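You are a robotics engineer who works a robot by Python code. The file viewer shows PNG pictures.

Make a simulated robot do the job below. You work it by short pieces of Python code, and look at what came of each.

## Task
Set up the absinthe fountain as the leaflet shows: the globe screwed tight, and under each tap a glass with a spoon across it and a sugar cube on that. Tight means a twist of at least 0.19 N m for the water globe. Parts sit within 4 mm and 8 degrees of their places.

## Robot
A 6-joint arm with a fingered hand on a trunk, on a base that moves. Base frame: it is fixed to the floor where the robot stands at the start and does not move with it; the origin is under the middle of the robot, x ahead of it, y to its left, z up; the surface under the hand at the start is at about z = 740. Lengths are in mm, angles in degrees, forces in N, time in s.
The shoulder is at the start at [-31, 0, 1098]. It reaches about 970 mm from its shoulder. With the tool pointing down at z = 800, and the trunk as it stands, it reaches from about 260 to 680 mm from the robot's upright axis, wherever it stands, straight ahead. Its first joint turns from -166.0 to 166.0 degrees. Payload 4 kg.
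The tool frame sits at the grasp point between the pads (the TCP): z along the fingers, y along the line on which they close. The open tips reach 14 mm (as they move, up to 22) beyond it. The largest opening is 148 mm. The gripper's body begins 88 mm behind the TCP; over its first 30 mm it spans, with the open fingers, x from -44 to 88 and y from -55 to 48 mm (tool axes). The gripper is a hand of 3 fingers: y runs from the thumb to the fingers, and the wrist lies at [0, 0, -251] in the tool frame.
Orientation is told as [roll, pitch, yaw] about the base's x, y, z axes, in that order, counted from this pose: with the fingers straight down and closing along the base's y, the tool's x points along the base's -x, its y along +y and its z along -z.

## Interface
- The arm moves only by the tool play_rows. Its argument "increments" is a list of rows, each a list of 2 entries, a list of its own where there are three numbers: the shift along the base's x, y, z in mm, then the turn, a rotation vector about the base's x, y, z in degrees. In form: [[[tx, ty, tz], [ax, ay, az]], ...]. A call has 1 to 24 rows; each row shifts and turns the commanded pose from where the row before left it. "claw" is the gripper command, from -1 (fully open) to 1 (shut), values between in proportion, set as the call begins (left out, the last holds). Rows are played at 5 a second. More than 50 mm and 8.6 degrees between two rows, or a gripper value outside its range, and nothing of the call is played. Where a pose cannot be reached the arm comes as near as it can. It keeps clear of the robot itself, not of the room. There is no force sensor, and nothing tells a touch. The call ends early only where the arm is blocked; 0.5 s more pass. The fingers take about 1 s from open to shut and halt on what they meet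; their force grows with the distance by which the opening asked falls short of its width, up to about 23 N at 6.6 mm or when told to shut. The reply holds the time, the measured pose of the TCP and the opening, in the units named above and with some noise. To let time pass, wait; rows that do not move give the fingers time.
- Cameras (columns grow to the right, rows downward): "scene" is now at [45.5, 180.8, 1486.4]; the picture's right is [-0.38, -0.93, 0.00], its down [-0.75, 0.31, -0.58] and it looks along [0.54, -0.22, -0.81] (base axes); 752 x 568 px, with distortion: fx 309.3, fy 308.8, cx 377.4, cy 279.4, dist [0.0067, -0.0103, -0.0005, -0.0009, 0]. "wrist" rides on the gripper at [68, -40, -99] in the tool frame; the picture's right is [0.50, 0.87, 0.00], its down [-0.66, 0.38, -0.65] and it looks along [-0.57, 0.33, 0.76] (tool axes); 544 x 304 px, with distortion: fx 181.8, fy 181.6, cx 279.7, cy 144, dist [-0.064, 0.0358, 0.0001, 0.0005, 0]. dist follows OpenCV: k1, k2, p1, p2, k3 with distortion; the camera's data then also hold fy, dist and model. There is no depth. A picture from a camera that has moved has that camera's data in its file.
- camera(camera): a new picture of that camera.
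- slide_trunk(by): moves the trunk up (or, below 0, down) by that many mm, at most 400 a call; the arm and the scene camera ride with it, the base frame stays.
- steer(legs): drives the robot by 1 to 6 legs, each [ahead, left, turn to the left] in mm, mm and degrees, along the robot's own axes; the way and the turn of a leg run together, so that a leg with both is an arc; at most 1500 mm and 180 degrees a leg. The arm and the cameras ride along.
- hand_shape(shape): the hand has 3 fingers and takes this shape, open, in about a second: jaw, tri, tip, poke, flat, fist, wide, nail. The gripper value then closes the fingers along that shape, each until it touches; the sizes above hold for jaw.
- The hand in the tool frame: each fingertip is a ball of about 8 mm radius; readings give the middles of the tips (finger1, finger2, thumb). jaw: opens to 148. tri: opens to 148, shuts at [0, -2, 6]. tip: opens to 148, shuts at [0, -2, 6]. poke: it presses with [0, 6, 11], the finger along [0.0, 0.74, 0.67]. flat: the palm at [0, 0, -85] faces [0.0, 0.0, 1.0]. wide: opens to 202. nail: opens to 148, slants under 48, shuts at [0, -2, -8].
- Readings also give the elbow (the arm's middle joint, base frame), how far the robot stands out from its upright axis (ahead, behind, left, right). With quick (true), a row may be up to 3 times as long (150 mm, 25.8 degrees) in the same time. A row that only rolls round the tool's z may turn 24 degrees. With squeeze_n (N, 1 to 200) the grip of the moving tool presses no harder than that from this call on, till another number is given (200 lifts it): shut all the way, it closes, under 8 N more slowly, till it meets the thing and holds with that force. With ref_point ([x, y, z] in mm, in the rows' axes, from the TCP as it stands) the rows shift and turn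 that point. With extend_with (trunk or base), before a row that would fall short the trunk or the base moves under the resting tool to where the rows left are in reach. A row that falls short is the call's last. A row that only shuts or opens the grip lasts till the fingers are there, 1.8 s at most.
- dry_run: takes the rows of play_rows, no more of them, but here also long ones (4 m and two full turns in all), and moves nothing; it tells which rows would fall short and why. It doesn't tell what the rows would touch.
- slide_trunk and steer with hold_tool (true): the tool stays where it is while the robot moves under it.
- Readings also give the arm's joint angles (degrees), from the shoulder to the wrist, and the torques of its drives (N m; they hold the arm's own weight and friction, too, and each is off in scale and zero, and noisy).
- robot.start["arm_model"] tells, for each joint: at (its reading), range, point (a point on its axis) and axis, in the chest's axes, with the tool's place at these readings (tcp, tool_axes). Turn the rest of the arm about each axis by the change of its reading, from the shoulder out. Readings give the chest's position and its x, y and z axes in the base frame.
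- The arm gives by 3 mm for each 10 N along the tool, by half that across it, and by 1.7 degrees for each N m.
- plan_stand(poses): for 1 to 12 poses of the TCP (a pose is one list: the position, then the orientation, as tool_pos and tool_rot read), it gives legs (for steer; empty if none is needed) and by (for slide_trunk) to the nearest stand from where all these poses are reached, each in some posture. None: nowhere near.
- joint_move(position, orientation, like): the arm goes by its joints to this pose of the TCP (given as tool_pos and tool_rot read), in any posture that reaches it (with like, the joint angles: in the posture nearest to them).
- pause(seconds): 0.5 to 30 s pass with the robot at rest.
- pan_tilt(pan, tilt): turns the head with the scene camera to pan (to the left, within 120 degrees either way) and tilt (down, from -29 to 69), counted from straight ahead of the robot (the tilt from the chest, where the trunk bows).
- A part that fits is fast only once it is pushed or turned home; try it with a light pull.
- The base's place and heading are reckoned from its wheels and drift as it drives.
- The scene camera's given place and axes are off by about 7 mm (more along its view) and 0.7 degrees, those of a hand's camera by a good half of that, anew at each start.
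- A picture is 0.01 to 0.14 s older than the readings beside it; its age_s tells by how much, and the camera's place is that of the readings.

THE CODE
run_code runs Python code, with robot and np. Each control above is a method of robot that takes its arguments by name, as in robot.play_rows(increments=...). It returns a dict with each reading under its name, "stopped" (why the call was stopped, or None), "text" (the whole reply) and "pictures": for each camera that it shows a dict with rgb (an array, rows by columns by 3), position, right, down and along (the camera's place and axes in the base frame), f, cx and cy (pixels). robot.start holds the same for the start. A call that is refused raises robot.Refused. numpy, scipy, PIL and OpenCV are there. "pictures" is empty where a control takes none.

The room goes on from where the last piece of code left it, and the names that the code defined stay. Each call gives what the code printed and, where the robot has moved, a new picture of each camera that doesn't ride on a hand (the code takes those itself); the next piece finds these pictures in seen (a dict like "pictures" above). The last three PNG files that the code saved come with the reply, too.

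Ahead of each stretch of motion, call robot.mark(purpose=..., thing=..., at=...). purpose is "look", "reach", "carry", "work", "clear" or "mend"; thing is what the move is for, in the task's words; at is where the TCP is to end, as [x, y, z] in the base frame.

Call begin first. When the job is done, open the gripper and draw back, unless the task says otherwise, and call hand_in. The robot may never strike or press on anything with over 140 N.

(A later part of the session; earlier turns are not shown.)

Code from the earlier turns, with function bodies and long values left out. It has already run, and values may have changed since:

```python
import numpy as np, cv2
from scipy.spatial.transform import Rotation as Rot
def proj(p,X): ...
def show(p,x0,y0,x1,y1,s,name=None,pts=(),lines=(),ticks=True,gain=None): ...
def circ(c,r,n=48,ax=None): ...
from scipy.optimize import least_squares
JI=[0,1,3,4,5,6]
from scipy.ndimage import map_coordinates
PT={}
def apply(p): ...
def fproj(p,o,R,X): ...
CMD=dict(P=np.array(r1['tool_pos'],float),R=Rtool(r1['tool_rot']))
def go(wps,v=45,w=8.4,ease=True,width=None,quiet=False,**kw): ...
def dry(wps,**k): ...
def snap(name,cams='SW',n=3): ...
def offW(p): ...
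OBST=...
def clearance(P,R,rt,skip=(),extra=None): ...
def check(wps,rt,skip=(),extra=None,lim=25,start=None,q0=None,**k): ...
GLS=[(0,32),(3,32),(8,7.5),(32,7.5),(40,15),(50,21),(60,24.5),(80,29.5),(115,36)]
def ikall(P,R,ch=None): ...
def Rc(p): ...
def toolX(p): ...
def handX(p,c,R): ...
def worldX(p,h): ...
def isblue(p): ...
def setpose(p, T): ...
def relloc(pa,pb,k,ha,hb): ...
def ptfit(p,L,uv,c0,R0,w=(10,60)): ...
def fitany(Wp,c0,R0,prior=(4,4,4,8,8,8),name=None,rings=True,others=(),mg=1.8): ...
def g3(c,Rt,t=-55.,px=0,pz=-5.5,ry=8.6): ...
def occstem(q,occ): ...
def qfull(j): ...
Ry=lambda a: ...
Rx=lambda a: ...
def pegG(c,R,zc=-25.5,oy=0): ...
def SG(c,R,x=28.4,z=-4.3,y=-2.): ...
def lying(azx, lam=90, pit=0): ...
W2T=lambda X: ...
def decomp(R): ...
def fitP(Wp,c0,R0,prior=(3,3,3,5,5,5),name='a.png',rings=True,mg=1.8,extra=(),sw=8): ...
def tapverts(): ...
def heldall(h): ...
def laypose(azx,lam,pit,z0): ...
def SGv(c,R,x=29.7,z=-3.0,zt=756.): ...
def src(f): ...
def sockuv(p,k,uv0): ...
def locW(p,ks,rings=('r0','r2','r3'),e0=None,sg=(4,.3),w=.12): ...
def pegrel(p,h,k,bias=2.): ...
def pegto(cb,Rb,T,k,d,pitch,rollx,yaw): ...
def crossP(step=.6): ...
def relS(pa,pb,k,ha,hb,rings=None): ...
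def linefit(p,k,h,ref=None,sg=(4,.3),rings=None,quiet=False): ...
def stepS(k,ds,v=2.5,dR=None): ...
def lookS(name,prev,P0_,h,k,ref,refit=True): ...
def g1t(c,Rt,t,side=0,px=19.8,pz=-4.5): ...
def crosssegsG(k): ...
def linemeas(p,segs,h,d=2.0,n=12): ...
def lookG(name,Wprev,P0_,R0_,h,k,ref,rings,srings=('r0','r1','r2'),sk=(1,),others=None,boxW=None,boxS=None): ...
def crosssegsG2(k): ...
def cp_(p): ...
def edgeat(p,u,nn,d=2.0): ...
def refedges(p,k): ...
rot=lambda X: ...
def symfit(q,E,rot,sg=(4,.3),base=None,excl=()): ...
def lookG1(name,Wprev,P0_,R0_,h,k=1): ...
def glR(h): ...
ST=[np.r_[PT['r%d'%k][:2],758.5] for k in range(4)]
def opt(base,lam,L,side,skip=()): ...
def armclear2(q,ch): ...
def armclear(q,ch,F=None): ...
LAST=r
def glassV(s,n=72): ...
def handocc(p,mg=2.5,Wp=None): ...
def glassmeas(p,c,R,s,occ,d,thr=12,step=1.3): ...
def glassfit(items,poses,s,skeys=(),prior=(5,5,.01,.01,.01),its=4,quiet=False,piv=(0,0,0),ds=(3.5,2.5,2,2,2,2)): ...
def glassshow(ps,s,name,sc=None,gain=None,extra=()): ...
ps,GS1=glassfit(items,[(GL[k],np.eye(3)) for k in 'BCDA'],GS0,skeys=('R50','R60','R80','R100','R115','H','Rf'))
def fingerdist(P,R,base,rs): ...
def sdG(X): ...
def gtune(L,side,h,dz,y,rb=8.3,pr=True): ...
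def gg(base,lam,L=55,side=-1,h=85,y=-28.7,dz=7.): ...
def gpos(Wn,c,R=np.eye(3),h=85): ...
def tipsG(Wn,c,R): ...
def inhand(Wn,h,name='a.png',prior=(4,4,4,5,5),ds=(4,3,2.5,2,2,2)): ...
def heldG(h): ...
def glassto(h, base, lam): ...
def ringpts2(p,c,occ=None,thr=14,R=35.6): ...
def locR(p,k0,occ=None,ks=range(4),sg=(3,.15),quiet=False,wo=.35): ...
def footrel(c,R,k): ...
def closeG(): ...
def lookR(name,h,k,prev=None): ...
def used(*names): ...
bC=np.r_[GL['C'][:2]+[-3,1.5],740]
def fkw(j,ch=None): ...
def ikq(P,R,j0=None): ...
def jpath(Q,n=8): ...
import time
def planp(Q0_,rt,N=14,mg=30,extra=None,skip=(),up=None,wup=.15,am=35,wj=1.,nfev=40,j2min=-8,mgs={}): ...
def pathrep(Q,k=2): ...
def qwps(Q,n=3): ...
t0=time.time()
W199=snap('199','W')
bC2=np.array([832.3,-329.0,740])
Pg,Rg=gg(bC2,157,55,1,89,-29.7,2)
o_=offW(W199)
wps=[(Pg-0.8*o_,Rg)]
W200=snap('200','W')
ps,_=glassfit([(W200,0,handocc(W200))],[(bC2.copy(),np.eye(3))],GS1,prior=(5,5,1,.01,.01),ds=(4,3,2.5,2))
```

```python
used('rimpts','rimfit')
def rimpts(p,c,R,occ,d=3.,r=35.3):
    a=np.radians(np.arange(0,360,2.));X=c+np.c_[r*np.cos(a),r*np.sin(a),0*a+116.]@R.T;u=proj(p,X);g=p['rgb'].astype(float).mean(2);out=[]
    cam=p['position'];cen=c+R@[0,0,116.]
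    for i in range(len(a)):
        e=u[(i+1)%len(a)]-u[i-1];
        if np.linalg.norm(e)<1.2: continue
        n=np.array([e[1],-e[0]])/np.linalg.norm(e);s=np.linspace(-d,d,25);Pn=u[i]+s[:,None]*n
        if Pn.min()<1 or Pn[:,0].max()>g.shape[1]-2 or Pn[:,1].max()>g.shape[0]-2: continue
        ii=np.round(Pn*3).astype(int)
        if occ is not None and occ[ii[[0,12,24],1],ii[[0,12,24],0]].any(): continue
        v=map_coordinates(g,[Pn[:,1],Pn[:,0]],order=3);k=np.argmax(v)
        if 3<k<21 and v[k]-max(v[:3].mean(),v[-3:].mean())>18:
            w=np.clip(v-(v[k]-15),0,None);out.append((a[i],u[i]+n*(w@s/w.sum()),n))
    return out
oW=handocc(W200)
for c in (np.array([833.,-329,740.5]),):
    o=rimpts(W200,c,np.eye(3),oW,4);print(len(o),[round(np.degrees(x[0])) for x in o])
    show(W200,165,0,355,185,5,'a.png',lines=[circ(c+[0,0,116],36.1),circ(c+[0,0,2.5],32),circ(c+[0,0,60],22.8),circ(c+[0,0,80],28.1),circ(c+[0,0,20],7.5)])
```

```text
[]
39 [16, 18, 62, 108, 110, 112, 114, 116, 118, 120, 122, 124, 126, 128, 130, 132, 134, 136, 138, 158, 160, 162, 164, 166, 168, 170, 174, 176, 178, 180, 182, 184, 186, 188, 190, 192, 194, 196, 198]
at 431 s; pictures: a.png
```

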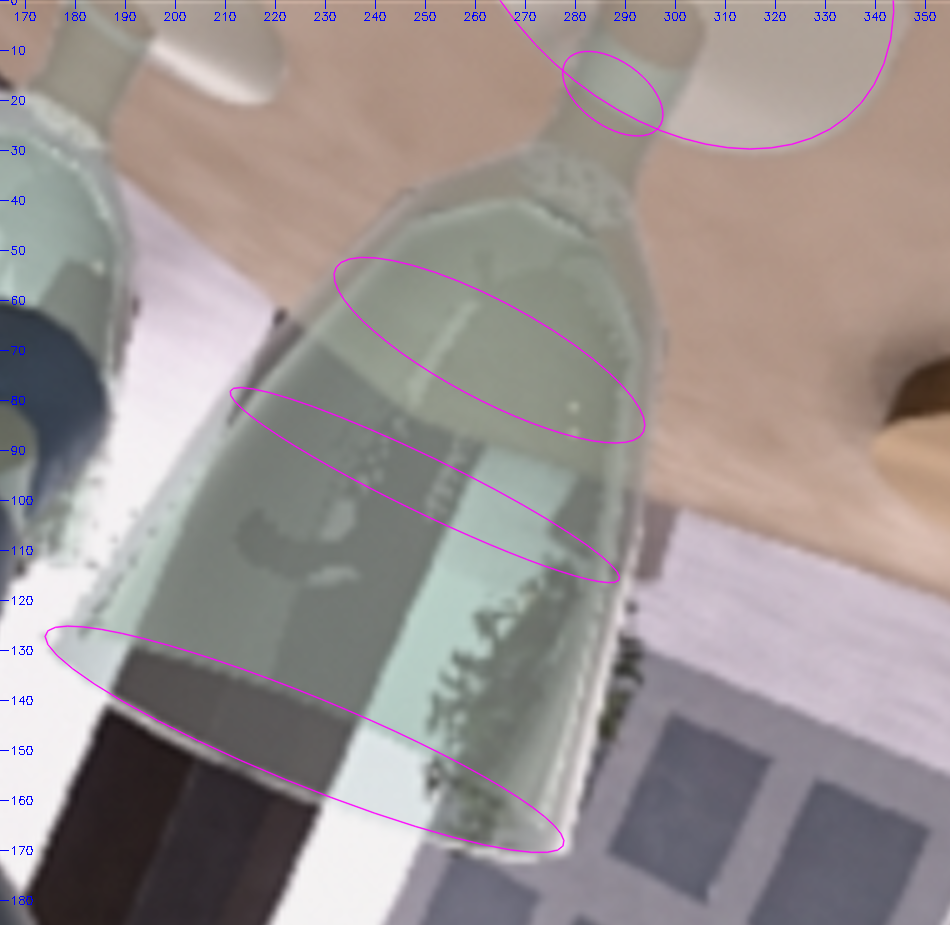

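```python
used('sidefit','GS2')
def sidefit(items,c0,R0,s,prior=(3,3,3,3,3),piv=(0,0,89),skeys=(),ds=(3.5,2.5,2,2),wb=1.,quiet=False):
    x=np.zeros(5+len(skeys));piv=np.array(piv,float)
    def un(x):
        R=Rot.from_rotvec(np.radians([x[3],x[4],0])).as_matrix()@R0;s2=dict(s);[s2.__setitem__(k,s[k]+x[5+j]) for j,k in enumerate(skeys)];return c0+x[:3]+R0@piv-R@piv,R,s2
    for d in ds:
        c,R,s2=un(x);D=[];E=[]
        for p,occ in items:
            M=glassmeas(p,c,R,s2,occ,d*(1 if p['cam']=='wrist' else .8));ids=np.vstack(glassV(s2))
            M=[m for m in M if not(m[5]==0 and ids[m[0]][2]>115 and ids[m[1]][2]>115 and p['cam']=='wrist')]
            if M: D.append((p,0,np.array([m[0] for m in M]),np.array([m[1] for m in M]),np.array([m[2] for m in M])[:,None],np.array([m[3] for m in M]),np.array([m[4] for m in M]),np.array([m[5] for m in M]),Rc(p)))
            if p['cam']=='wrist':
                o=[r_ for r_ in rimpts(p,c,R,occ,d+.8) if (R@[np.cos(r_[0]),np.sin(r_[0]),0])@(p['position']-c-R@[0,0,116])>0]
                if o: a=np.array([r_[0] for r_ in o]);E.append((p,Rc(p),np.c_[RIMR*np.cos(a),RIMR*np.sin(a),0*a+RIMH],np.array([r_[1] for r_ in o]),np.array([r_[2] for r_ in o])))
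        def f(x):
            c,R,s2=un(x);V_=np.vstack(glassV(s2));r=[]
            for p,k,ia,ib,t,T,N,w,Rq in D: r.append(((fproj(p,p['position'],Rq,c+V_[ia]@R.T)*(1-t)+fproj(p,p['position'],Rq,c+V_[ib]@R.T)*t-T)*N).sum(1)/(.5 if p['cam']=='wrist' else .35)*np.where(w==0,wb,1))
            for p,Rq,L,T,N in E: r.append(((fproj(p,p['position'],Rq,c+L@R.T)-T)*N).sum(1)/.5)
            return np.concatenate(r+[x[:5]/np.array(prior),x[5:]/2.])
        so=least_squares(f,x,loss='soft_l1');x=so.x
    glassfit.D=D;c,R,s2=un(x)
    if not quiet: print(' n',[(d_[0]['name'],int((d_[7]==0).sum()),int((d_[7]==1).sum())) for d_ in D],'rim',[len(e[2]) for e in E],'rms %.2f'%np.sqrt(np.mean(so.fun**2)),'sd',np.sqrt(np.diag(np.linalg.inv(so.jac.T@so.jac)))[:5].round(2))
    return c,R,s2
RIMR,RIMH=35.6,115.7
GS2=dict(GS1,R40=17.,R50=21.3,R60=24.6,R80=29.4,R100=33.2)
ONLYBEIGE=False
c,R,s2=sidefit([(W200,oW)],np.array([832.5,-328.2,741.2]),np.eye(3),GS2,prior=(3,3,2,.05,.05),skeys=('R40','R50','R60','R80','R100'),ds=(2.5,2,2,2))
print(c,{k:round(float(v),1) for k,v in s2.items()});gpos(W200,c,h=89);glassshow([(c,R)],s2,'a.png',sc=5)
c9,R9,s9=sidefit([(W199,handocc(W199))],np.array([832.5,-328.2,741.2]),np.eye(3),s2,prior=(3,3,2,.05,.05),ds=(2.5,2,2,2));print(c9);glassshow([(c9,R9)],s2,'b.png',sc=5)
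```

```text
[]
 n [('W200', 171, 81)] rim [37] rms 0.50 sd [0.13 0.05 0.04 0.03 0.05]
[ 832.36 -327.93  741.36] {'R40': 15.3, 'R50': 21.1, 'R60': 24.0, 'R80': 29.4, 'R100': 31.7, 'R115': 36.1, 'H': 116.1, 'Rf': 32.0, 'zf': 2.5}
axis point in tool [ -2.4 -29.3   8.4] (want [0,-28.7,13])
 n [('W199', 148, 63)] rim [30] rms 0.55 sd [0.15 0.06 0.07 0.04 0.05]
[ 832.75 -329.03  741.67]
at 431 s; pictures: a.png, b.png
```

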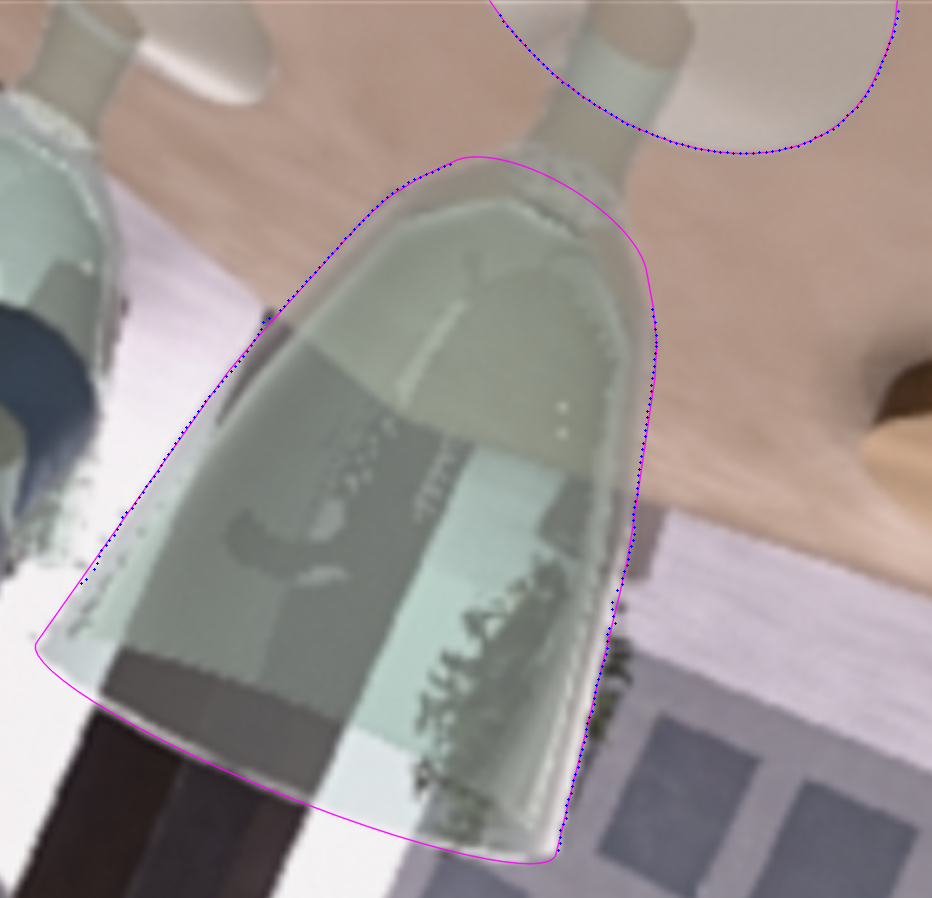

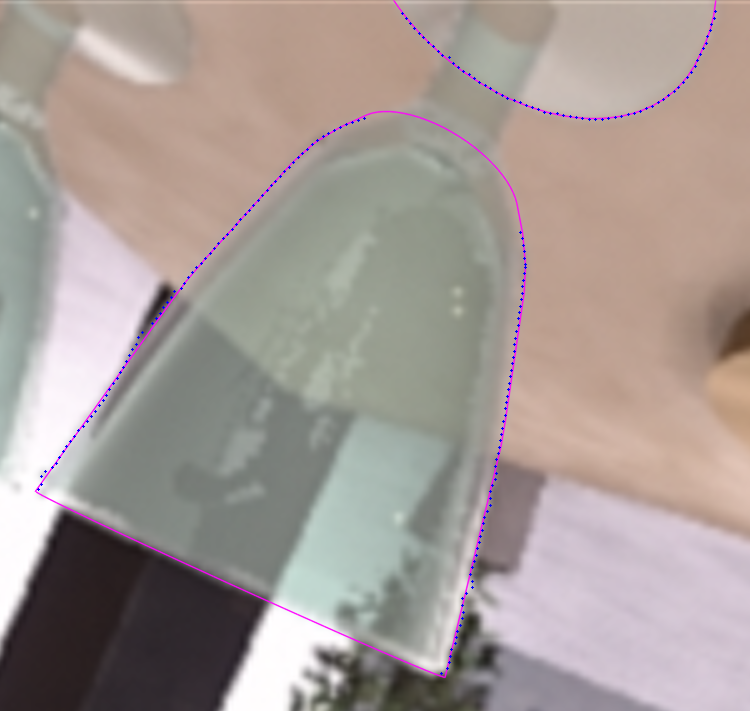

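```python
GS2=dict(s2,R100=32.7);hC0=handX(W200,c,np.eye(3))
closeG()
robot.mark(purpose='carry',thing='glass',at=gg(ST[0],135,55,1,89,-29.7,2)[0].round(0).tolist())
go([(CMD['P']+[0,0,32],CMD['R'])],v=14)
W201=snap('201','W')
c,R,_=sidefit([(W201,handocc(W201))],*worldX(W201,hC0),GS2,prior=(4,4,4,5,5),ds=(4,3,2.5,2,2))
hC1=handX(W201,c,R);print('moved',(hC1[0]-hC0[0]).round(1),'grip pt',(hC1[0]+hC1[1]@[0,0,89]).round(1),'tilt',np.degrees(R[:2,2]).round(1));glassshow([(c,R)],GS2,'a.png',sc=5)
```

```text
t 436.5 pos [837.0, -299.2, 832.9] rot [-0.3, -54.9, -23.1] err [ 1.7 -1.8 -1.3] [-0.11  0.16 -0.33] w 49.1  
  tips [[6.3, 5.3, 5.8], [-5.9, 6.7, 7.2], [0.3, -63.6, 4.6]] q [20.5, 41.8, 0.0, 118.4, -136.3, 44.2, 83.0] tau [1.28, -18.45, -0.69, -3.83, -0.28, 1.1, -0.08]
t 437.7 pos [836.1, -297.4, 864.8] rot [-0.2, -54.9, -23.2] err [ 0.8  0.  -1.4] [-0.06  0.14 -0.35] w 49.8  
  tips [[6.3, 5.3, 5.8], [-5.9, 6.7, 7.2], [0.2, -65.1, 4.2]] q [20.8, 37.0, 0.0, 120.0, -134.3, 41.8, 79.9] tau [1.37, -18.35, -0.49, -4.28, -0.09, 1.13, -0.19]
 n [('W201', 90, 78)] rim [30] rms 0.56 sd [0.16 0.09 0.04 0.07 0.09]
moved [ 2.3  0.5 -4.1] grip pt [ -1.8 -28.3   6.9] tilt [ 2.1 -0.5]
at 438 s; pictures: scene, a.png
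```

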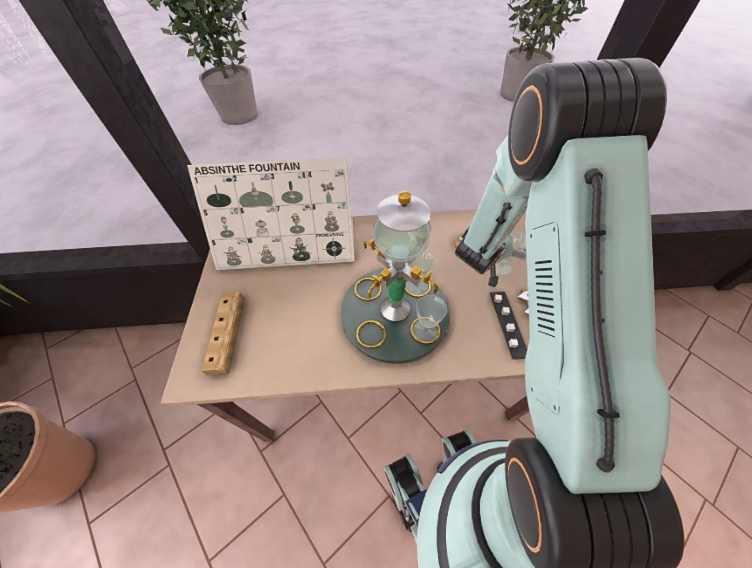

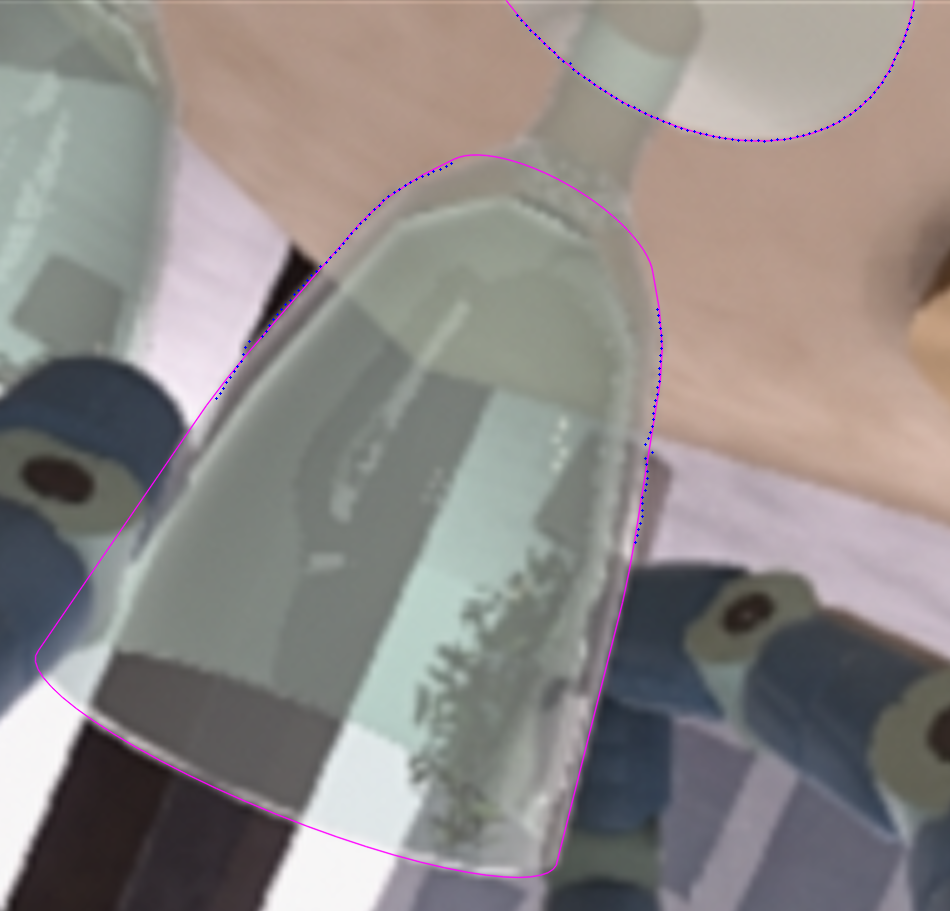

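```python
OBST.pop('glassC',None)
ex=heldG(hC1);upC=hC1[1][:,2]
qs_=np.array(LAST['joint angles'])[JI];qs_=ikq(CMD['P'],CMD['R'],qs_)
lam0=138
Pe,Re=glassto(hC1,ST[0]+[0,0,12],lam0);qe=ikq(Pe,Re)
Pa,Ra=glassto(hC1,ST[0]+[0,8,30],lam0);qa_=ikq(Pa,Ra)
print(qs_,qe,{k:round(float(v[0])) for k,v in clearance(Pe,Re,[8,8,64],extra=ex).items() if v[0]<45})
viaT=[ikq(*glassto(hC1,np.array(b),l)) for b,l in (([800,-280,1050],155),([700,-130,1190],150),([600,40,1150],145),([650,120,900],138))]
viaF=[ikq(*glassto(hC1,np.array(b),l)) for b,l in (([740,-340,880],150),([520,-300,900],130),([420,-130,900],120),([470,60,900],125),([600,120,860],135))]
print(np.round(viaT),np.round(viaF))
t0=time.time()
QT=planp([qs_]+viaT+[qa_],[8,8,64],N=18,mg=35,extra=ex,up=upC,wup=.1,nfev=25);print(time.time()-t0,planp.cost);pathrep(QT,1)
```

```text
[  20.63   36.74  120.8  -134.92   42.36   80.56] [-25.67  52.8   81.5  -62.07  74.15  52.87] {'table': 29, 'base': 5, 'stem': 31, 'cross': 43, 'T0': 35}
Traceback (most recent call last):
  File "code353", line 9, in <module>
    viaF=[ikq(*glassto(hC1,np.array(b),l)) for b,l in (([740,-340,880],150),([520,-300,900],130),([420,-130,900],120),([470,60,900],125),([600,120,860],135))]
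          ~~~^^^^^^^^^^^^^^^^^^^^^^^^^^^^^
  File "code344", line 6, in ikq
    q,e=ik(P,R,qfull(j0),chest_of(LAST));assert e<.5,e
               ~~~~~^^^^
  File "code229", line 6, in qfull
    q=np.zeros(7);q[JI]=j;return q
                  ~^^^^
ValueError: could not convert string to float: 'none 31'
at 438 s; pictures: none, as the robot has not moved
```

```python
for b,l in (([740,-340,880],150),([520,-300,900],130),([420,-130,900],120),([470,60,900],125),([600,120,860],135)): print(b,ikall(*glassto(hC1,np.array(b),l)))
print(np.round(viaT))
t0=time.time()
QT=planp([qs_]+viaT+[qa_],[8,8,64],N=18,mg=35,extra=ex,up=upC,wup=.1,nfev=25);print(time.time()-t0,planp.cost);pathrep(QT,1)
```

```text
[740, -340, 880] [  16.   16.  136. -118.   44.   71.]
[520, -300, 900] none 31
[420, -130, 900] [-42.  21. 124. -39.  83.  75.]
[470, 60, 900] [-43.  41.  83. -42.  97.  59.]
[600, 120, 860] [-35.  53.  63. -53.  92.  43.]
[[ 14.   2. 117. -80.  37.  20.]
 [-15.  -1.  97. -61.  75.   7.]
 [-37.  19.  77. -59.  98.  21.]
 [-31.  51.  60. -56.  90.  35.]]
31.68804693222046 13.12912671332652
[ 835. -297.  866.] [247.  55. 157.] [  21.   37.  121. -135.   42.   81.]
[ 839. -293.  932.] [246.  55. 154.] [  20.   28.  120. -122.   38.   67.]
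[ 839. -285.  993.] [245.  56. 153.] [  18.   20.  120. -109.   35.   53.]
[ 832. -267. 1046.] [245.  56. 153.] [ 16.  14. 118. -97.  36.  40.]
[ 823. -244. 1091.] [245.  57. 154.] [ 13.   9. 117. -87.  38.  30.]
[ 811. -215. 1130.] [244.  57. 154.] [  9.   5. 114. -79.  42.  22.]
[ 796. -183. 1166.] [244.  57. 154.] [  3.   3. 111. -72.  48.  17.]
[ 776. -148. 1199.] [243.  57. 153.] [ -3.   2. 106. -67.  56.  13.]
[ 753. -111. 1229.] [242.  57. 152.] [ -9.   3. 100. -64.  65.  11.]
[ 730.  -74. 1252.] [241.  57. 151.] [-15.   4.  94. -62.  73.  10.]
[ 707.  -35. 1265.] [240.  57. 150.] [-21.   7.  89. -61.  80.  11.]
[ 687.    3. 1265.] [238.  57. 149.] [-26.  11.  83. -61.  86.  13.]
[ 670.   41. 1245.] [237.  57. 147.] [-30.  17.  78. -61.  90.  16.]
[ 658.   77. 1212.] [235.  57. 146.] [-32.  23.  74. -60.  93.  20.]
[ 653.  108. 1168.] [234.  57. 145.] [-33.  30.  70. -59.  93.  23.]
[ 652.  131. 1117.] [233.  57. 144.] [-33.  37.  67. -59.  92.  27.]
[ 655.  144. 1062.] [233.  57. 143.] [-33.  42.  66. -58.  90.  31.]
[ 660.  142. 1005.] [232.  57. 143.] [-32.  46.  67. -58.  86.  36.]
[668. 119. 944.] [230.  57. 142.] [-30.  49.  72. -59.  81.  43.]
[680.  63. 878.] [228.  57. 138.] [-26.  52.  80. -61.  76.  51.]
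at 438 s; pictures: none, as the robot has not moved
```

```python
wps=qwps(QT)+[(Pe,Re)]
q=check(wps,[8,8,64],extra=ex,lim=45,v=40)
dry(wps,v=40)
print(Pe,ST[0],PT['r0'])
```

```text
rows 28 ikerr 0.0 armclear 35 qmin [ -33.    2.   66. -133.   35.   10.] qmax [ 20.  53. 121. -58.  93.  78.] maxstep 2.8
   {'table': (28.9, 'held', [680.0, 55.0, 860.0]), 'base': (4.9, 'held', [680.0, 55.0, 860.0]), 'stem': (30.7, 'held', [680.0, 55.0, 860.0]), 'globe': (38.3, 'held', [660.0, 71.0, 1218.0]), 'cross': (30.4, 'held', [678.0, 74.0, 890.0]), 'lid': (33.1, 'held', [660.0, 71.0, 1218.0]), 'T0': (4.1, 'held', [673.0, 98.0, 916.0])}
every row is in reach
fingertips at the last pose, as now bent (base frame): [[685.0, 57.0, 851.0], [692.0, 53.0, 861.0], [640.0, 3.0, 857.0]]
[679.6   55.15 860.27] [665.7  29.6 756.9] [665.7   29.6  761.65]
at 438 s; pictures: scene
```

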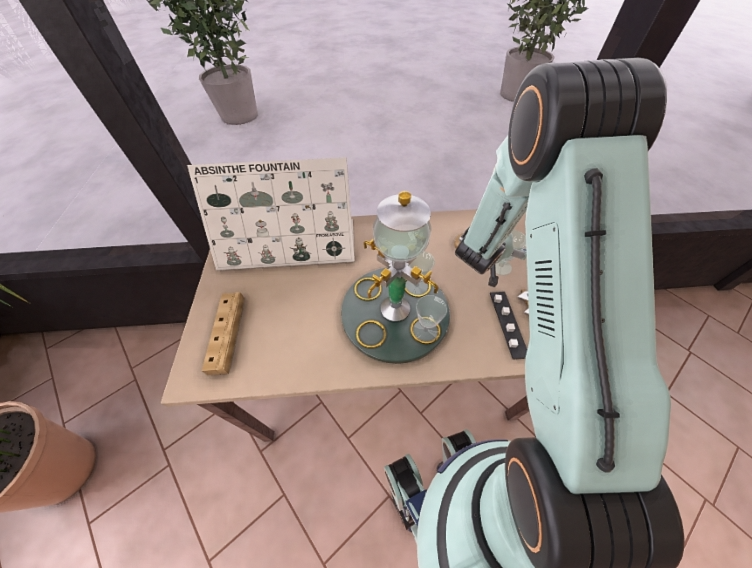

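```python
Pa,Ra=glassto(hC1,ST[0]+[-6,68,42],lam0+1);qa_=ikq(Pa,Ra)
QT2=planp(np.vstack([QT[:-2],qa_]),[8,8,64],N=17,mg=36,extra=ex,up=upC,wup=.1,nfev=15,mgs=dict(T0=42));print(planp.cost)
P1,R1=glassto(hC1,ST[0]+[-2,36,23],lam0)
wps=qwps(QT2)+[(P1,R1),(Pe,Re)]
q=check(wps,[8,8,64],extra=ex,lim=45,v=49);pathrep(QT2[-5:],1)
```

```text
10.83101412469538
rows 23 ikerr 0.0 armclear 32 qmin [ -32.    4.   66. -133.   35.   11.] qmax [ 20.  57. 121. -58.  91.  78.] maxstep 2.8
   {'table': (28.9, 'held', [680.0, 55.0, 860.0]), 'base': (4.9, 'held', [680.0, 55.0, 860.0]), 'stem': (30.7, 'held', [680.0, 55.0, 860.0]), 'globe': (41.7, 'held', [677.0, 71.0, 1215.0]), 'cross': (43.2, 'held', [680.0, 55.0, 860.0]), 'lid': (36.5, 'held', [679.0, 63.0, 1224.0]), 'T0': (31.2, 'held', [678.0, 78.0, 867.0])}
[ 670.   95. 1182.] [235.  57. 146.] [-31.  28.  71. -60.  91.  21.]
[ 666.  119. 1124.] [234.  57. 144.] [-32.  35.  68. -59.  90.  26.]
[ 667.  133. 1054.] [232.  57. 143.] [-32.  42.  67. -58.  89.  31.]
[670. 133. 974.] [230.  57. 141.] [-31.  49.  67. -58.  85.  38.]
[673. 123. 890.] [229.  57. 139.] [-29.  57.  66. -59.  82.  44.]
at 438 s; pictures: none, as the robot has not moved
```

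```python
go(qwps(QT2),v=45)
W202=snap('202','W')
c,R,_=sidefit([(W202,handocc(W202))],*worldX(W202,hC1),GS2,prior=(2,2,2,2,2),ds=(3,2.5,2,2))
hC2=handX(W202,c,R);print('moved',(hC2[0]-hC1[0]).round(1),'grip pt',(hC2[0]+hC2[1]@[0,0,89]).round(1),'tilt',np.degrees(R[:2,2]).round(1),offW(W202))
if np.linalg.norm(hC2[0]-hC1[0])<5:
    o_=offW(W202)
    go([(P1-o_*.6,R1),(Pe-o_*.6,Re)],v=20)
    S203,W203=snap('203')
    show(W203,0,0,544,304,2.5,'b.png',lines=[circ(PT['r%d'%k],35.6) for k in (0,3)]+[circ(worldX(W203,hC1)[0],32)])
    show(S203,300,220,440,360,7,'a.png',lines=[circ(PT['r%d'%k],35.6) for k in (0,1)]+[circ(worldX(W203,hC1)[0],32)])
else: glassshow([(c,R)],GS2,'a.png',sc=5)
```

```text
t 442.8 pos [674.8, 121.2, 891.1] rot [0.3, -56.8, -41.5] err [ 1.7 -2.2  0.8] [ 0.03 -0.03 -0.22] w 49.4  
  tips [[6.3, 5.3, 5.8], [-5.9, 6.7, 7.2], [0.1, -64.5, 6.3]] q [-29.0, 56.9, 0.0, 65.9, -58.6, 81.7, 43.6] tau [-1.33, -24.44, -0.95, -5.74, -0.84, 0.86, -0.07]
 n [('W202', 88, 78)] rim [15] rms 0.60 sd [0.14 0.12 0.05 0.08 0.08]
moved [ 0.1  0.4 -0.6] grip pt [ -2.8 -28.3   8.1] tilt [ 0.8 -1.1] [ 1.14 -2.1   0.45]
t 444.2 pos [680.1, 53.9, 862.0] rot [0.6, -56.8, -42.7] err [ 1.2 -2.5  2. ] [ 0.15 -0.14 -0.17] w 49.4  
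  tips [[6.3, 5.3, 5.8], [-5.9, 6.7, 7.2], [0.1, -64.5, 6.3]] q [-25.4, 52.8, 0.0, 81.4, -62.2, 73.9, 52.8] tau [-0.74, -22.17, -0.32, -5.62, -0.65, 1.1, -0.22]
at 444 s; pictures: scene, b.png, a.png
```

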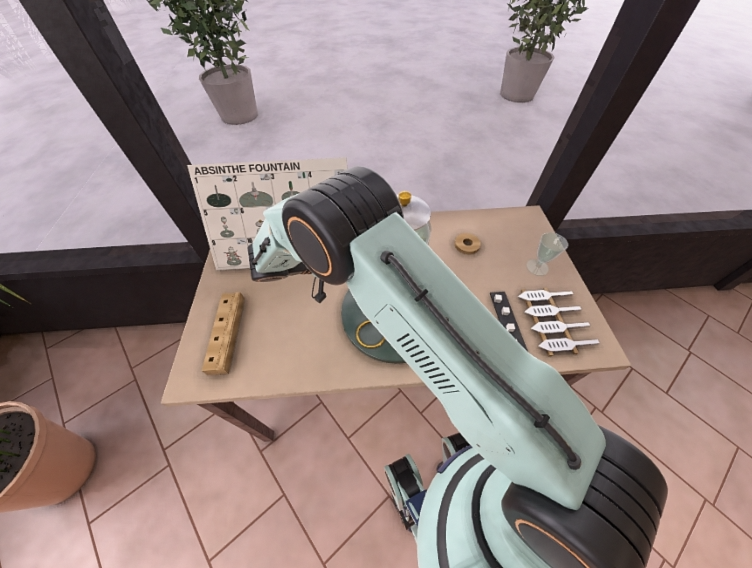

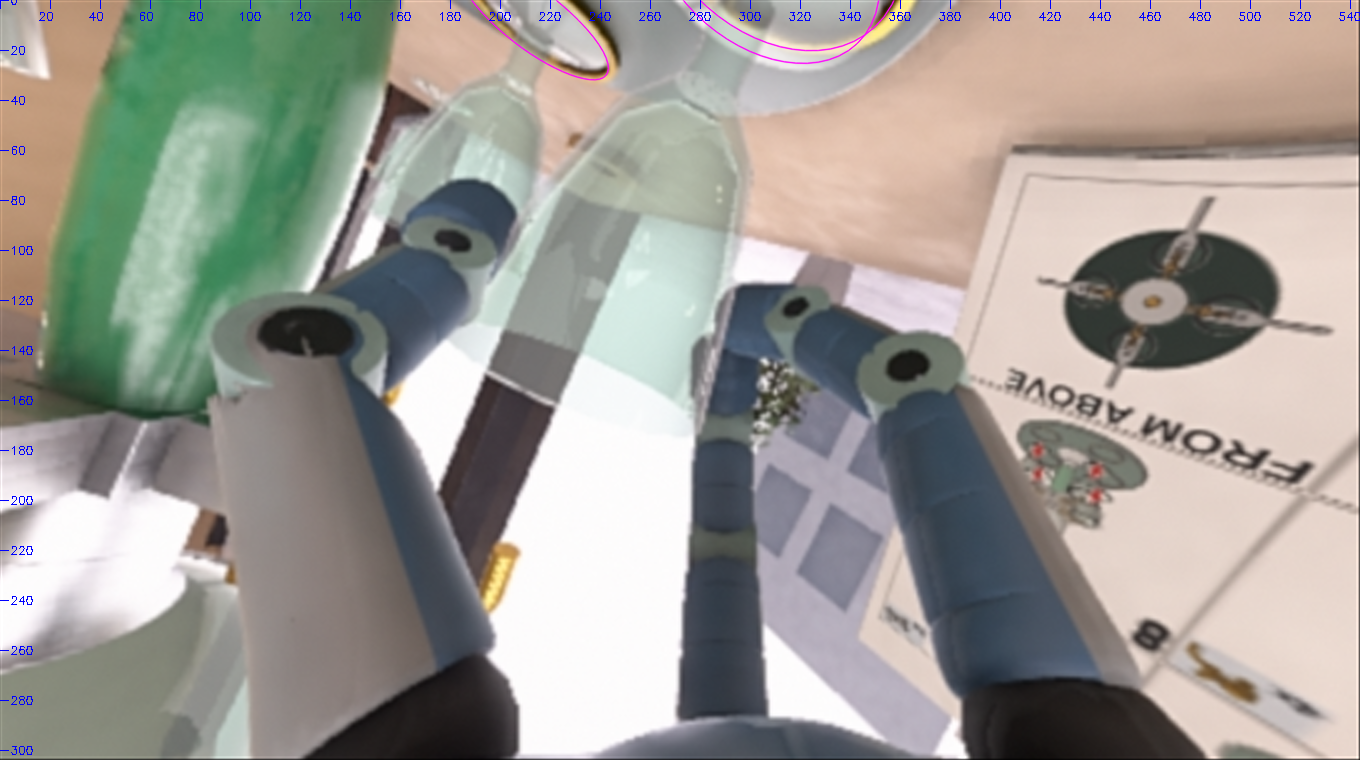

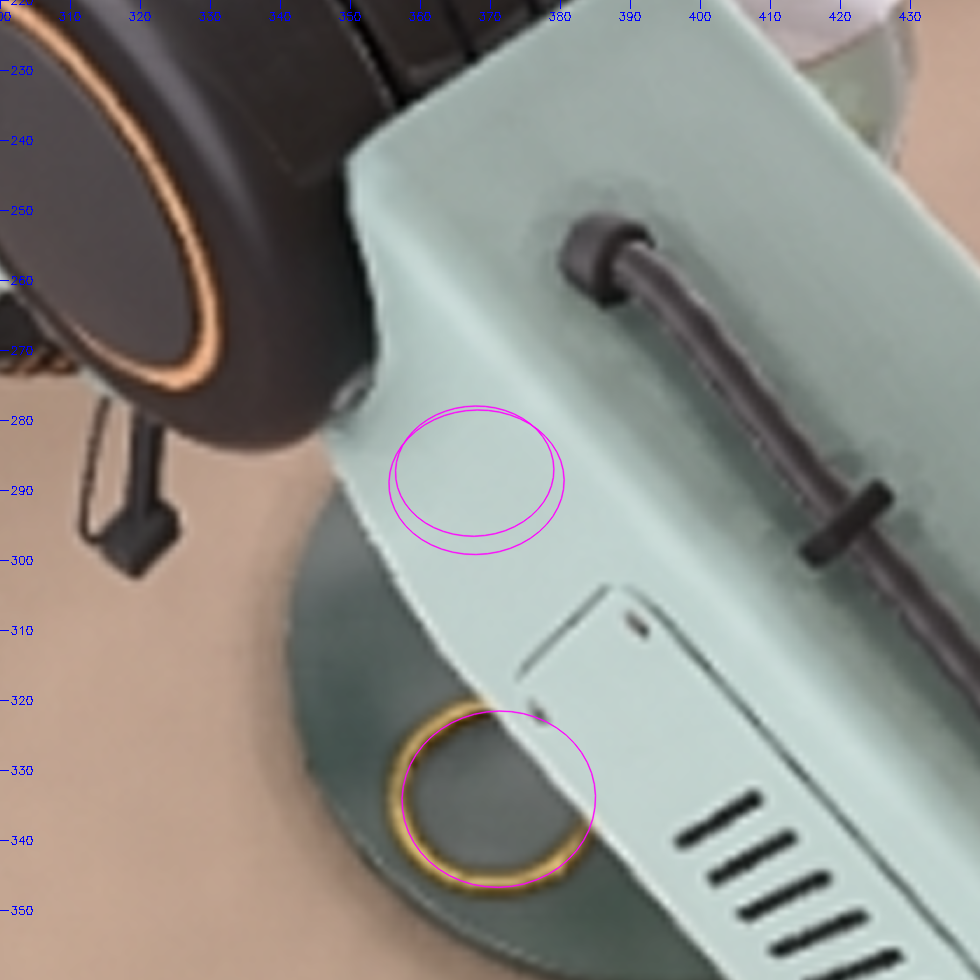

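```python
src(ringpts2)
show(W203,180,0,390,60,7,'a.png',lines=[])
show(W203,180,0,390,60,7,'b.png',lines=[circ(PT['r%d'%k],35.6) for k in (0,3)]+[circ(worldX(W203,hC1)[0]+[0,0,2.5],32)])
show(W202,0,0,544,304,2.5,'c.png',lines=[circ(PT['r%d'%k],35.6) for k in (0,1,2,3)])
```

```text
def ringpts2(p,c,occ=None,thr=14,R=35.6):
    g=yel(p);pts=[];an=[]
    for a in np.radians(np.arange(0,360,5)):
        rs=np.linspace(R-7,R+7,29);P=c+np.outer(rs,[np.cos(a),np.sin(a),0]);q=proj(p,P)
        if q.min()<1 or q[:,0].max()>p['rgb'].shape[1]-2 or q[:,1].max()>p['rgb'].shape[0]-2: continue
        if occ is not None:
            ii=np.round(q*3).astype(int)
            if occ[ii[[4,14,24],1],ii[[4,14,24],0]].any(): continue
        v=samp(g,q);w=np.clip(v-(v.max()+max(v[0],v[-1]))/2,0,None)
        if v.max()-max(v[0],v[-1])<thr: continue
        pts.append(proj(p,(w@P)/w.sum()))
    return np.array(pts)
at 444 s; pictures: a.png, b.png, c.png
```

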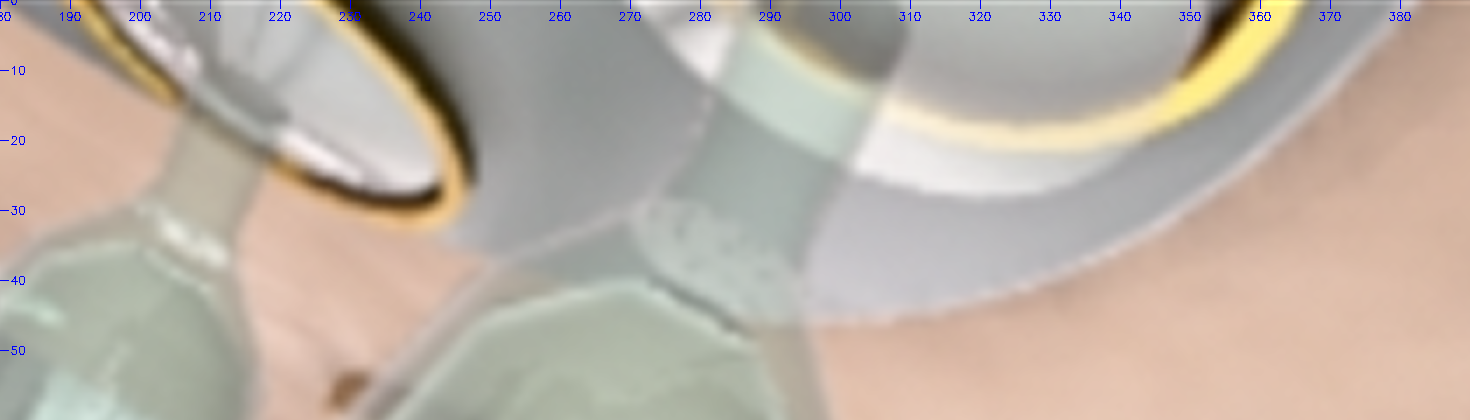

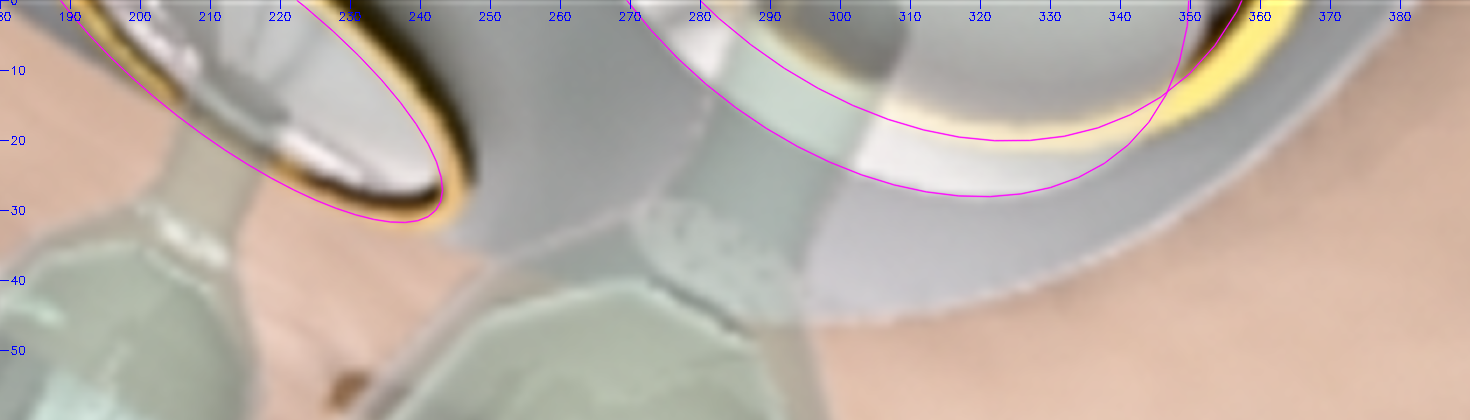

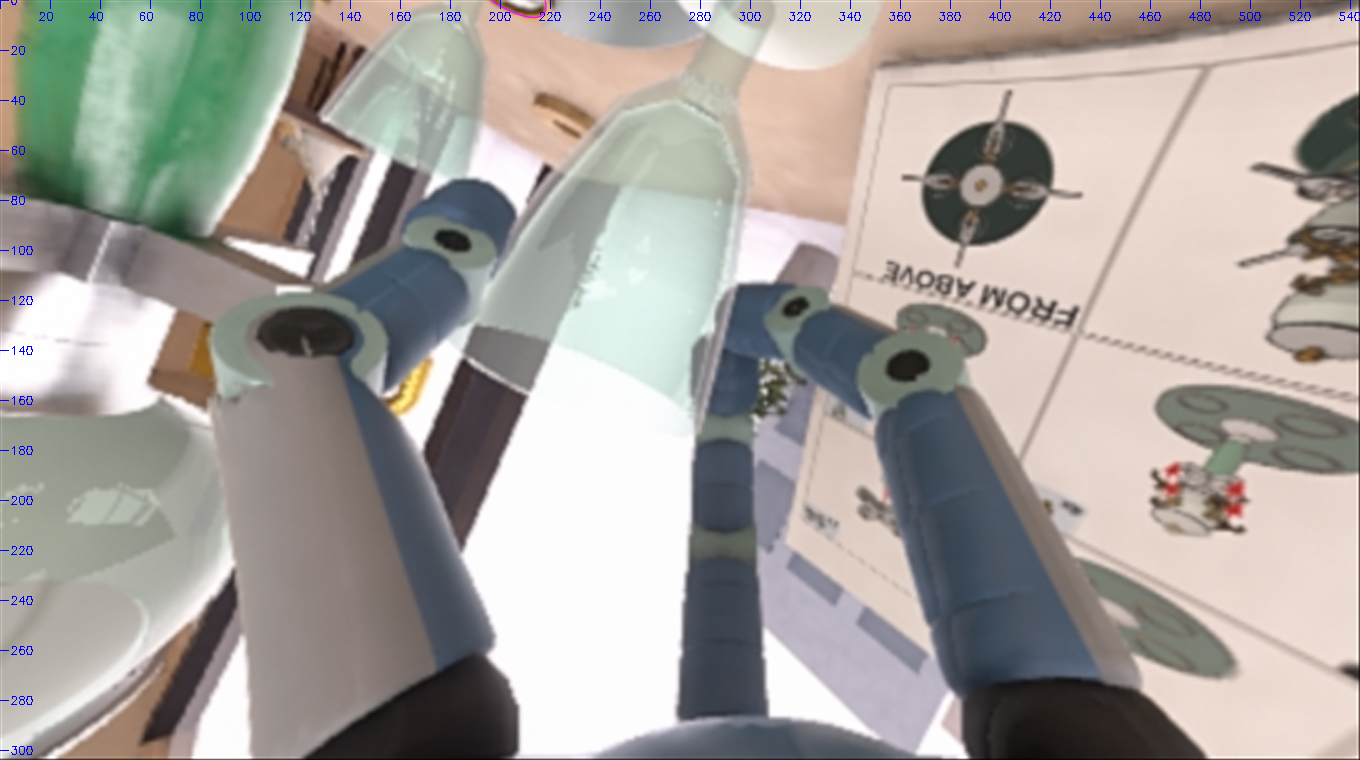

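```python
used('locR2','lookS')
def locR2(p,k0,occ=None,ks=range(4),sp=(3,3,1.),sa=.2,wo=.5,quiet=False):
    o,Rn=p['nom']
    for it in range(4):
        D=[(k,ringpts2(p,PT['r%d'%k],occ)) for k in ks];D=[d for d in D if len(d[1])>6]
        def f(e):
            p['ex']=e;apply(p);r=[];Rq=Rc(p)
            for k,u in D:
                cu=proj(p,circ(PT['r%d'%k],35.65,n=180) if False else PT['r%d'%k]+35.65*np.c_[np.cos(np.radians(np.arange(361.))),np.sin(np.radians(np.arange(361.))),np.zeros(361)])
                i=np.argmin(np.linalg.norm(u[:,None]-cu[None,:-1],axis=2),1);e_=cu[i+1]-cu[i];n=np.c_[e_[:,1],-e_[:,0]]/np.linalg.norm(e_,axis=1)[:,None]
                r.append(((u-cu[i])*n).sum(1)/.5*(1 if k==k0 else wo))
            return np.concatenate(r+[(Rn@e[:3])/np.array(sp),e[3:]/sa])
        s=least_squares(f,p.get('ex',np.zeros(6)).copy(),loss='soft_l1');f(s.x)
    if not quiet: print('locR2',p['name'],[(k,len(u)) for k,u in D],(Rn@s.x[:3]).round(2),s.x[3:].round(2),'rms %.2f'%np.sqrt(np.mean(s.fun**2)))
def lookS(Wn,h,k,prev=None):
    oW=handocc(Wn,2)
    if prev is not None: Wn['ex']=prev['ex'].copy();apply(Wn)
    locR2(Wn,k,oW);print('old in-hand: ',end='');footrel(*worldX(Wn,h),k)
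    c,R,_=sidefit([(Wn,handocc(Wn))],*worldX(Wn,h),GS2,prior=(1,1,1,1,1),ds=(2,1.6,1.6));footrel(c,R,k);print('hand off',(toolX(Wn)[0]-CMD['P']).round(2))
    L=[circ(PT['r%d'%j],35.6) for j in range(4)]+[circ(c+[0,0,2.5],32)]
    show(Wn,180,0,390,60,7,'b.png',lines=L);glassshow([(c,R)],GS2,'a.png',sc=4);return handX(Wn,c,R),c,R
ONPLATE=True
hC3,c,R=lookS(W203,hC2,0)
```

```text
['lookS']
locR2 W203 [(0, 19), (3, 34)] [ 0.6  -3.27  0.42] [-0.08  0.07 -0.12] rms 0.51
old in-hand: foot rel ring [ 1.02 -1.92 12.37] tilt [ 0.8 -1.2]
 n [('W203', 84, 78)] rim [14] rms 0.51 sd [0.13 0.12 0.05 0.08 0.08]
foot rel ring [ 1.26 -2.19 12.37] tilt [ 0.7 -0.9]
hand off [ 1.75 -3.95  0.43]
at 444 s; pictures: b.png, a.png
```

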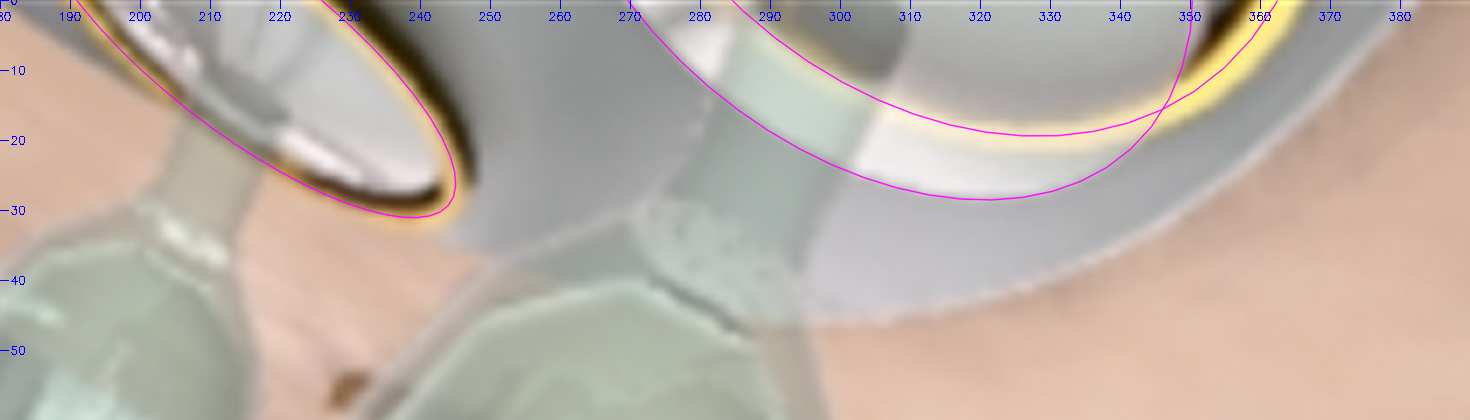

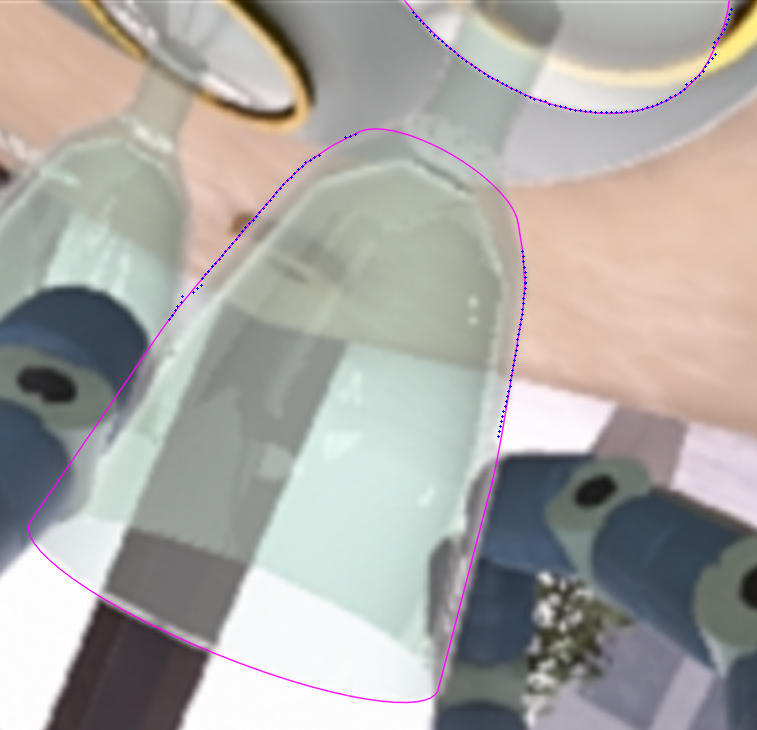

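```python
go([(CMD['P']+[-1.1,1.9,-3],CMD['R']),(CMD['P']+[-1.2,2.1,-7.0],CMD['R'])],v=4,ease=False)
W204=snap('204','W');hC3,c,R=lookS(W204,hC3,0,W203)
```

```text
t 444.9 pos [678.2, 56.6, 852.1] rot [0.5, -56.8, -42.4] err [ 0.5 -1.9 -0.9] [ 0.11 -0.1   0.04] w 49.4  
  tips [[6.3, 5.3, 5.8], [-5.9, 6.7, 7.2], [0.1, -64.5, 6.3]] q [-25.6, 54.0, 0.0, 80.6, -62.1, 74.0, 53.2] tau [-1.35, -23.59, -0.57, -5.37, -0.79, 0.93, -0.08]
locR2 W204 [(0, 30), (3, 37)] [-0.79 -3.15  0.79] [-0.22 -0.09 -0.19] rms 0.49
old in-hand: foot rel ring [-1.14  0.08  4.76] tilt [ 0.5 -0.6]
 n [('W204', 79, 77)] rim [14] rms 0.50 sd [0.13 0.12 0.05 0.08 0.08]
foot rel ring [-1.72  0.43  4.64] tilt [ 1.  -0.8]
hand off [ 0.35 -3.43 -0.24]
at 445 s; pictures: scene, b.png, a.png
```

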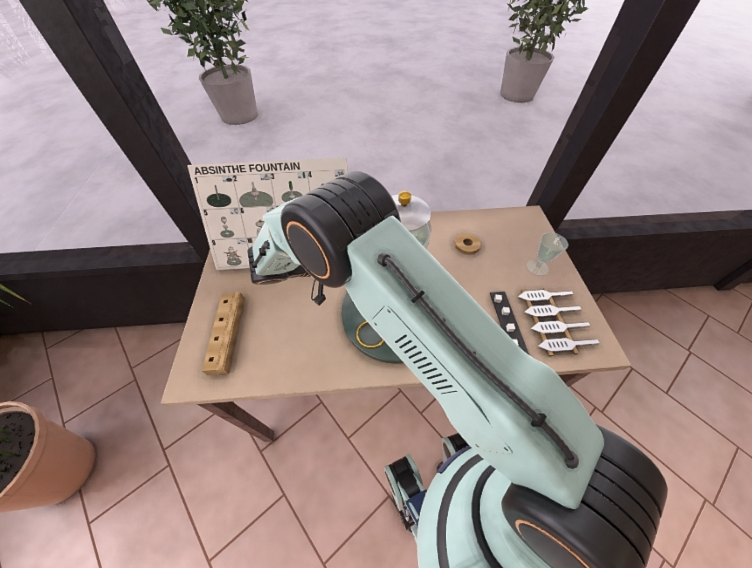

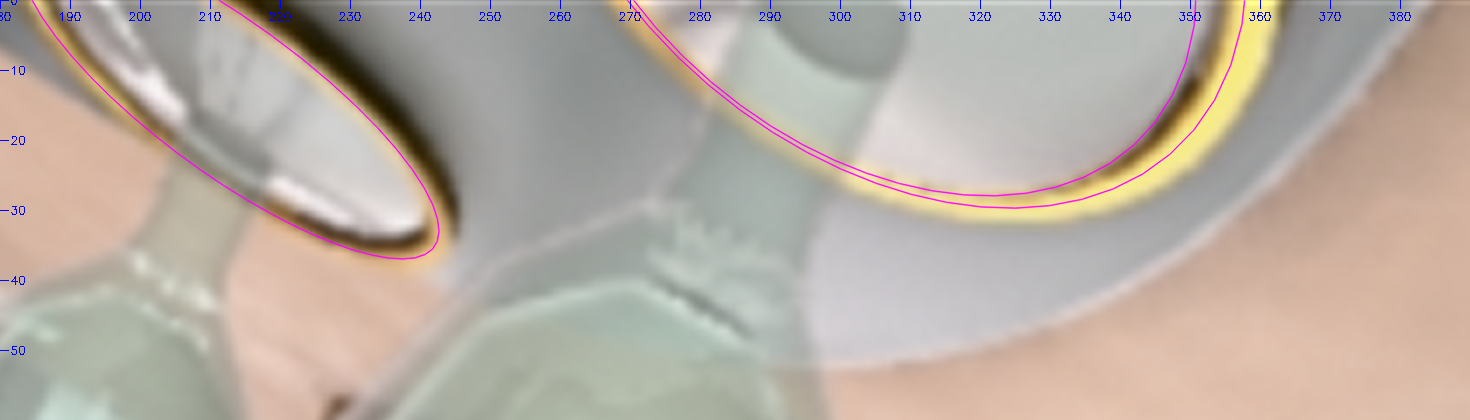

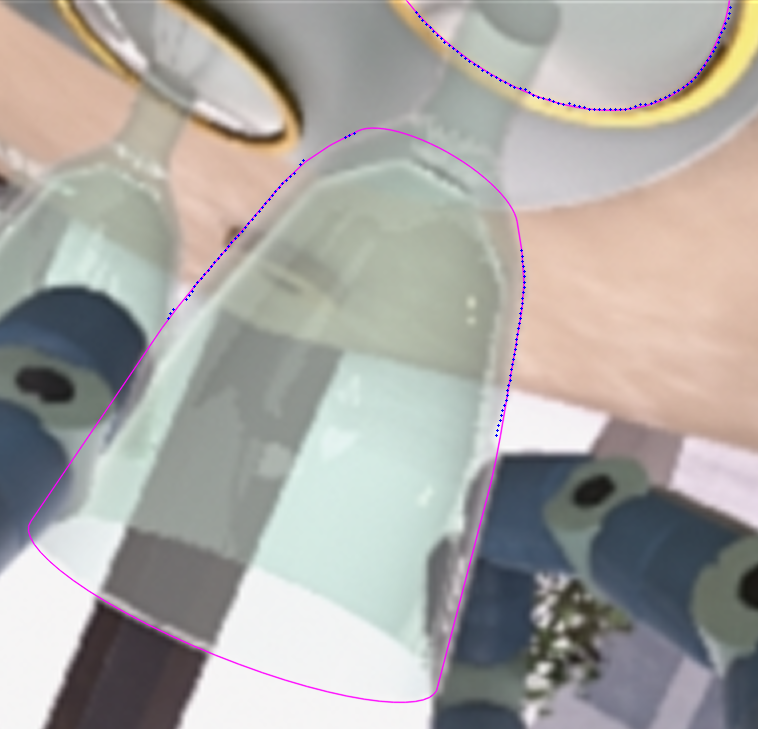

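```python
go([(CMD['P']+[1.1,-0.2,-1],CMD['R']),(CMD['P']+[1.2,-0.2,-4.8],CMD['R'])],v=2.2,ease=False)
W205=snap('205','W');hC4,c,R=lookS(W205,hC2,0,W204)
```

```text
t 445.7 pos [679.9, 58.0, 848.0] rot [0.6, -56.8, -42.4] err [ 1.  -0.3 -0.2] [ 0.15 -0.14  0.13] w 49.4  
  tips [[5.4, 4.8, 4.1], [-5.9, 6.7, 7.2], [0.1, -64.5, 6.3]] q [-25.5, 54.5, 0.0, 80.1, -62.2, 73.9, 53.2] tau [-0.69, -20.88, -0.82, -4.89, -0.42, 0.68, -0.13]
locR2 W205 [(0, 32), (3, 38)] [ 0.49 -3.17  0.16] [-0.1   0.01 -0.11] rms 0.43
old in-hand: foot rel ring [0.7  0.26 1.24] tilt [ 0.7 -1.1]
 n [('W205', 79, 78)] rim [14] rms 0.35 sd [0.13 0.11 0.05 0.08 0.08]
foot rel ring [0.54 0.21 1.16] tilt [ 0.8 -0.9]
hand off [ 1.4  -3.63  1.09]
at 446 s; pictures: scene, b.png, a.png
```

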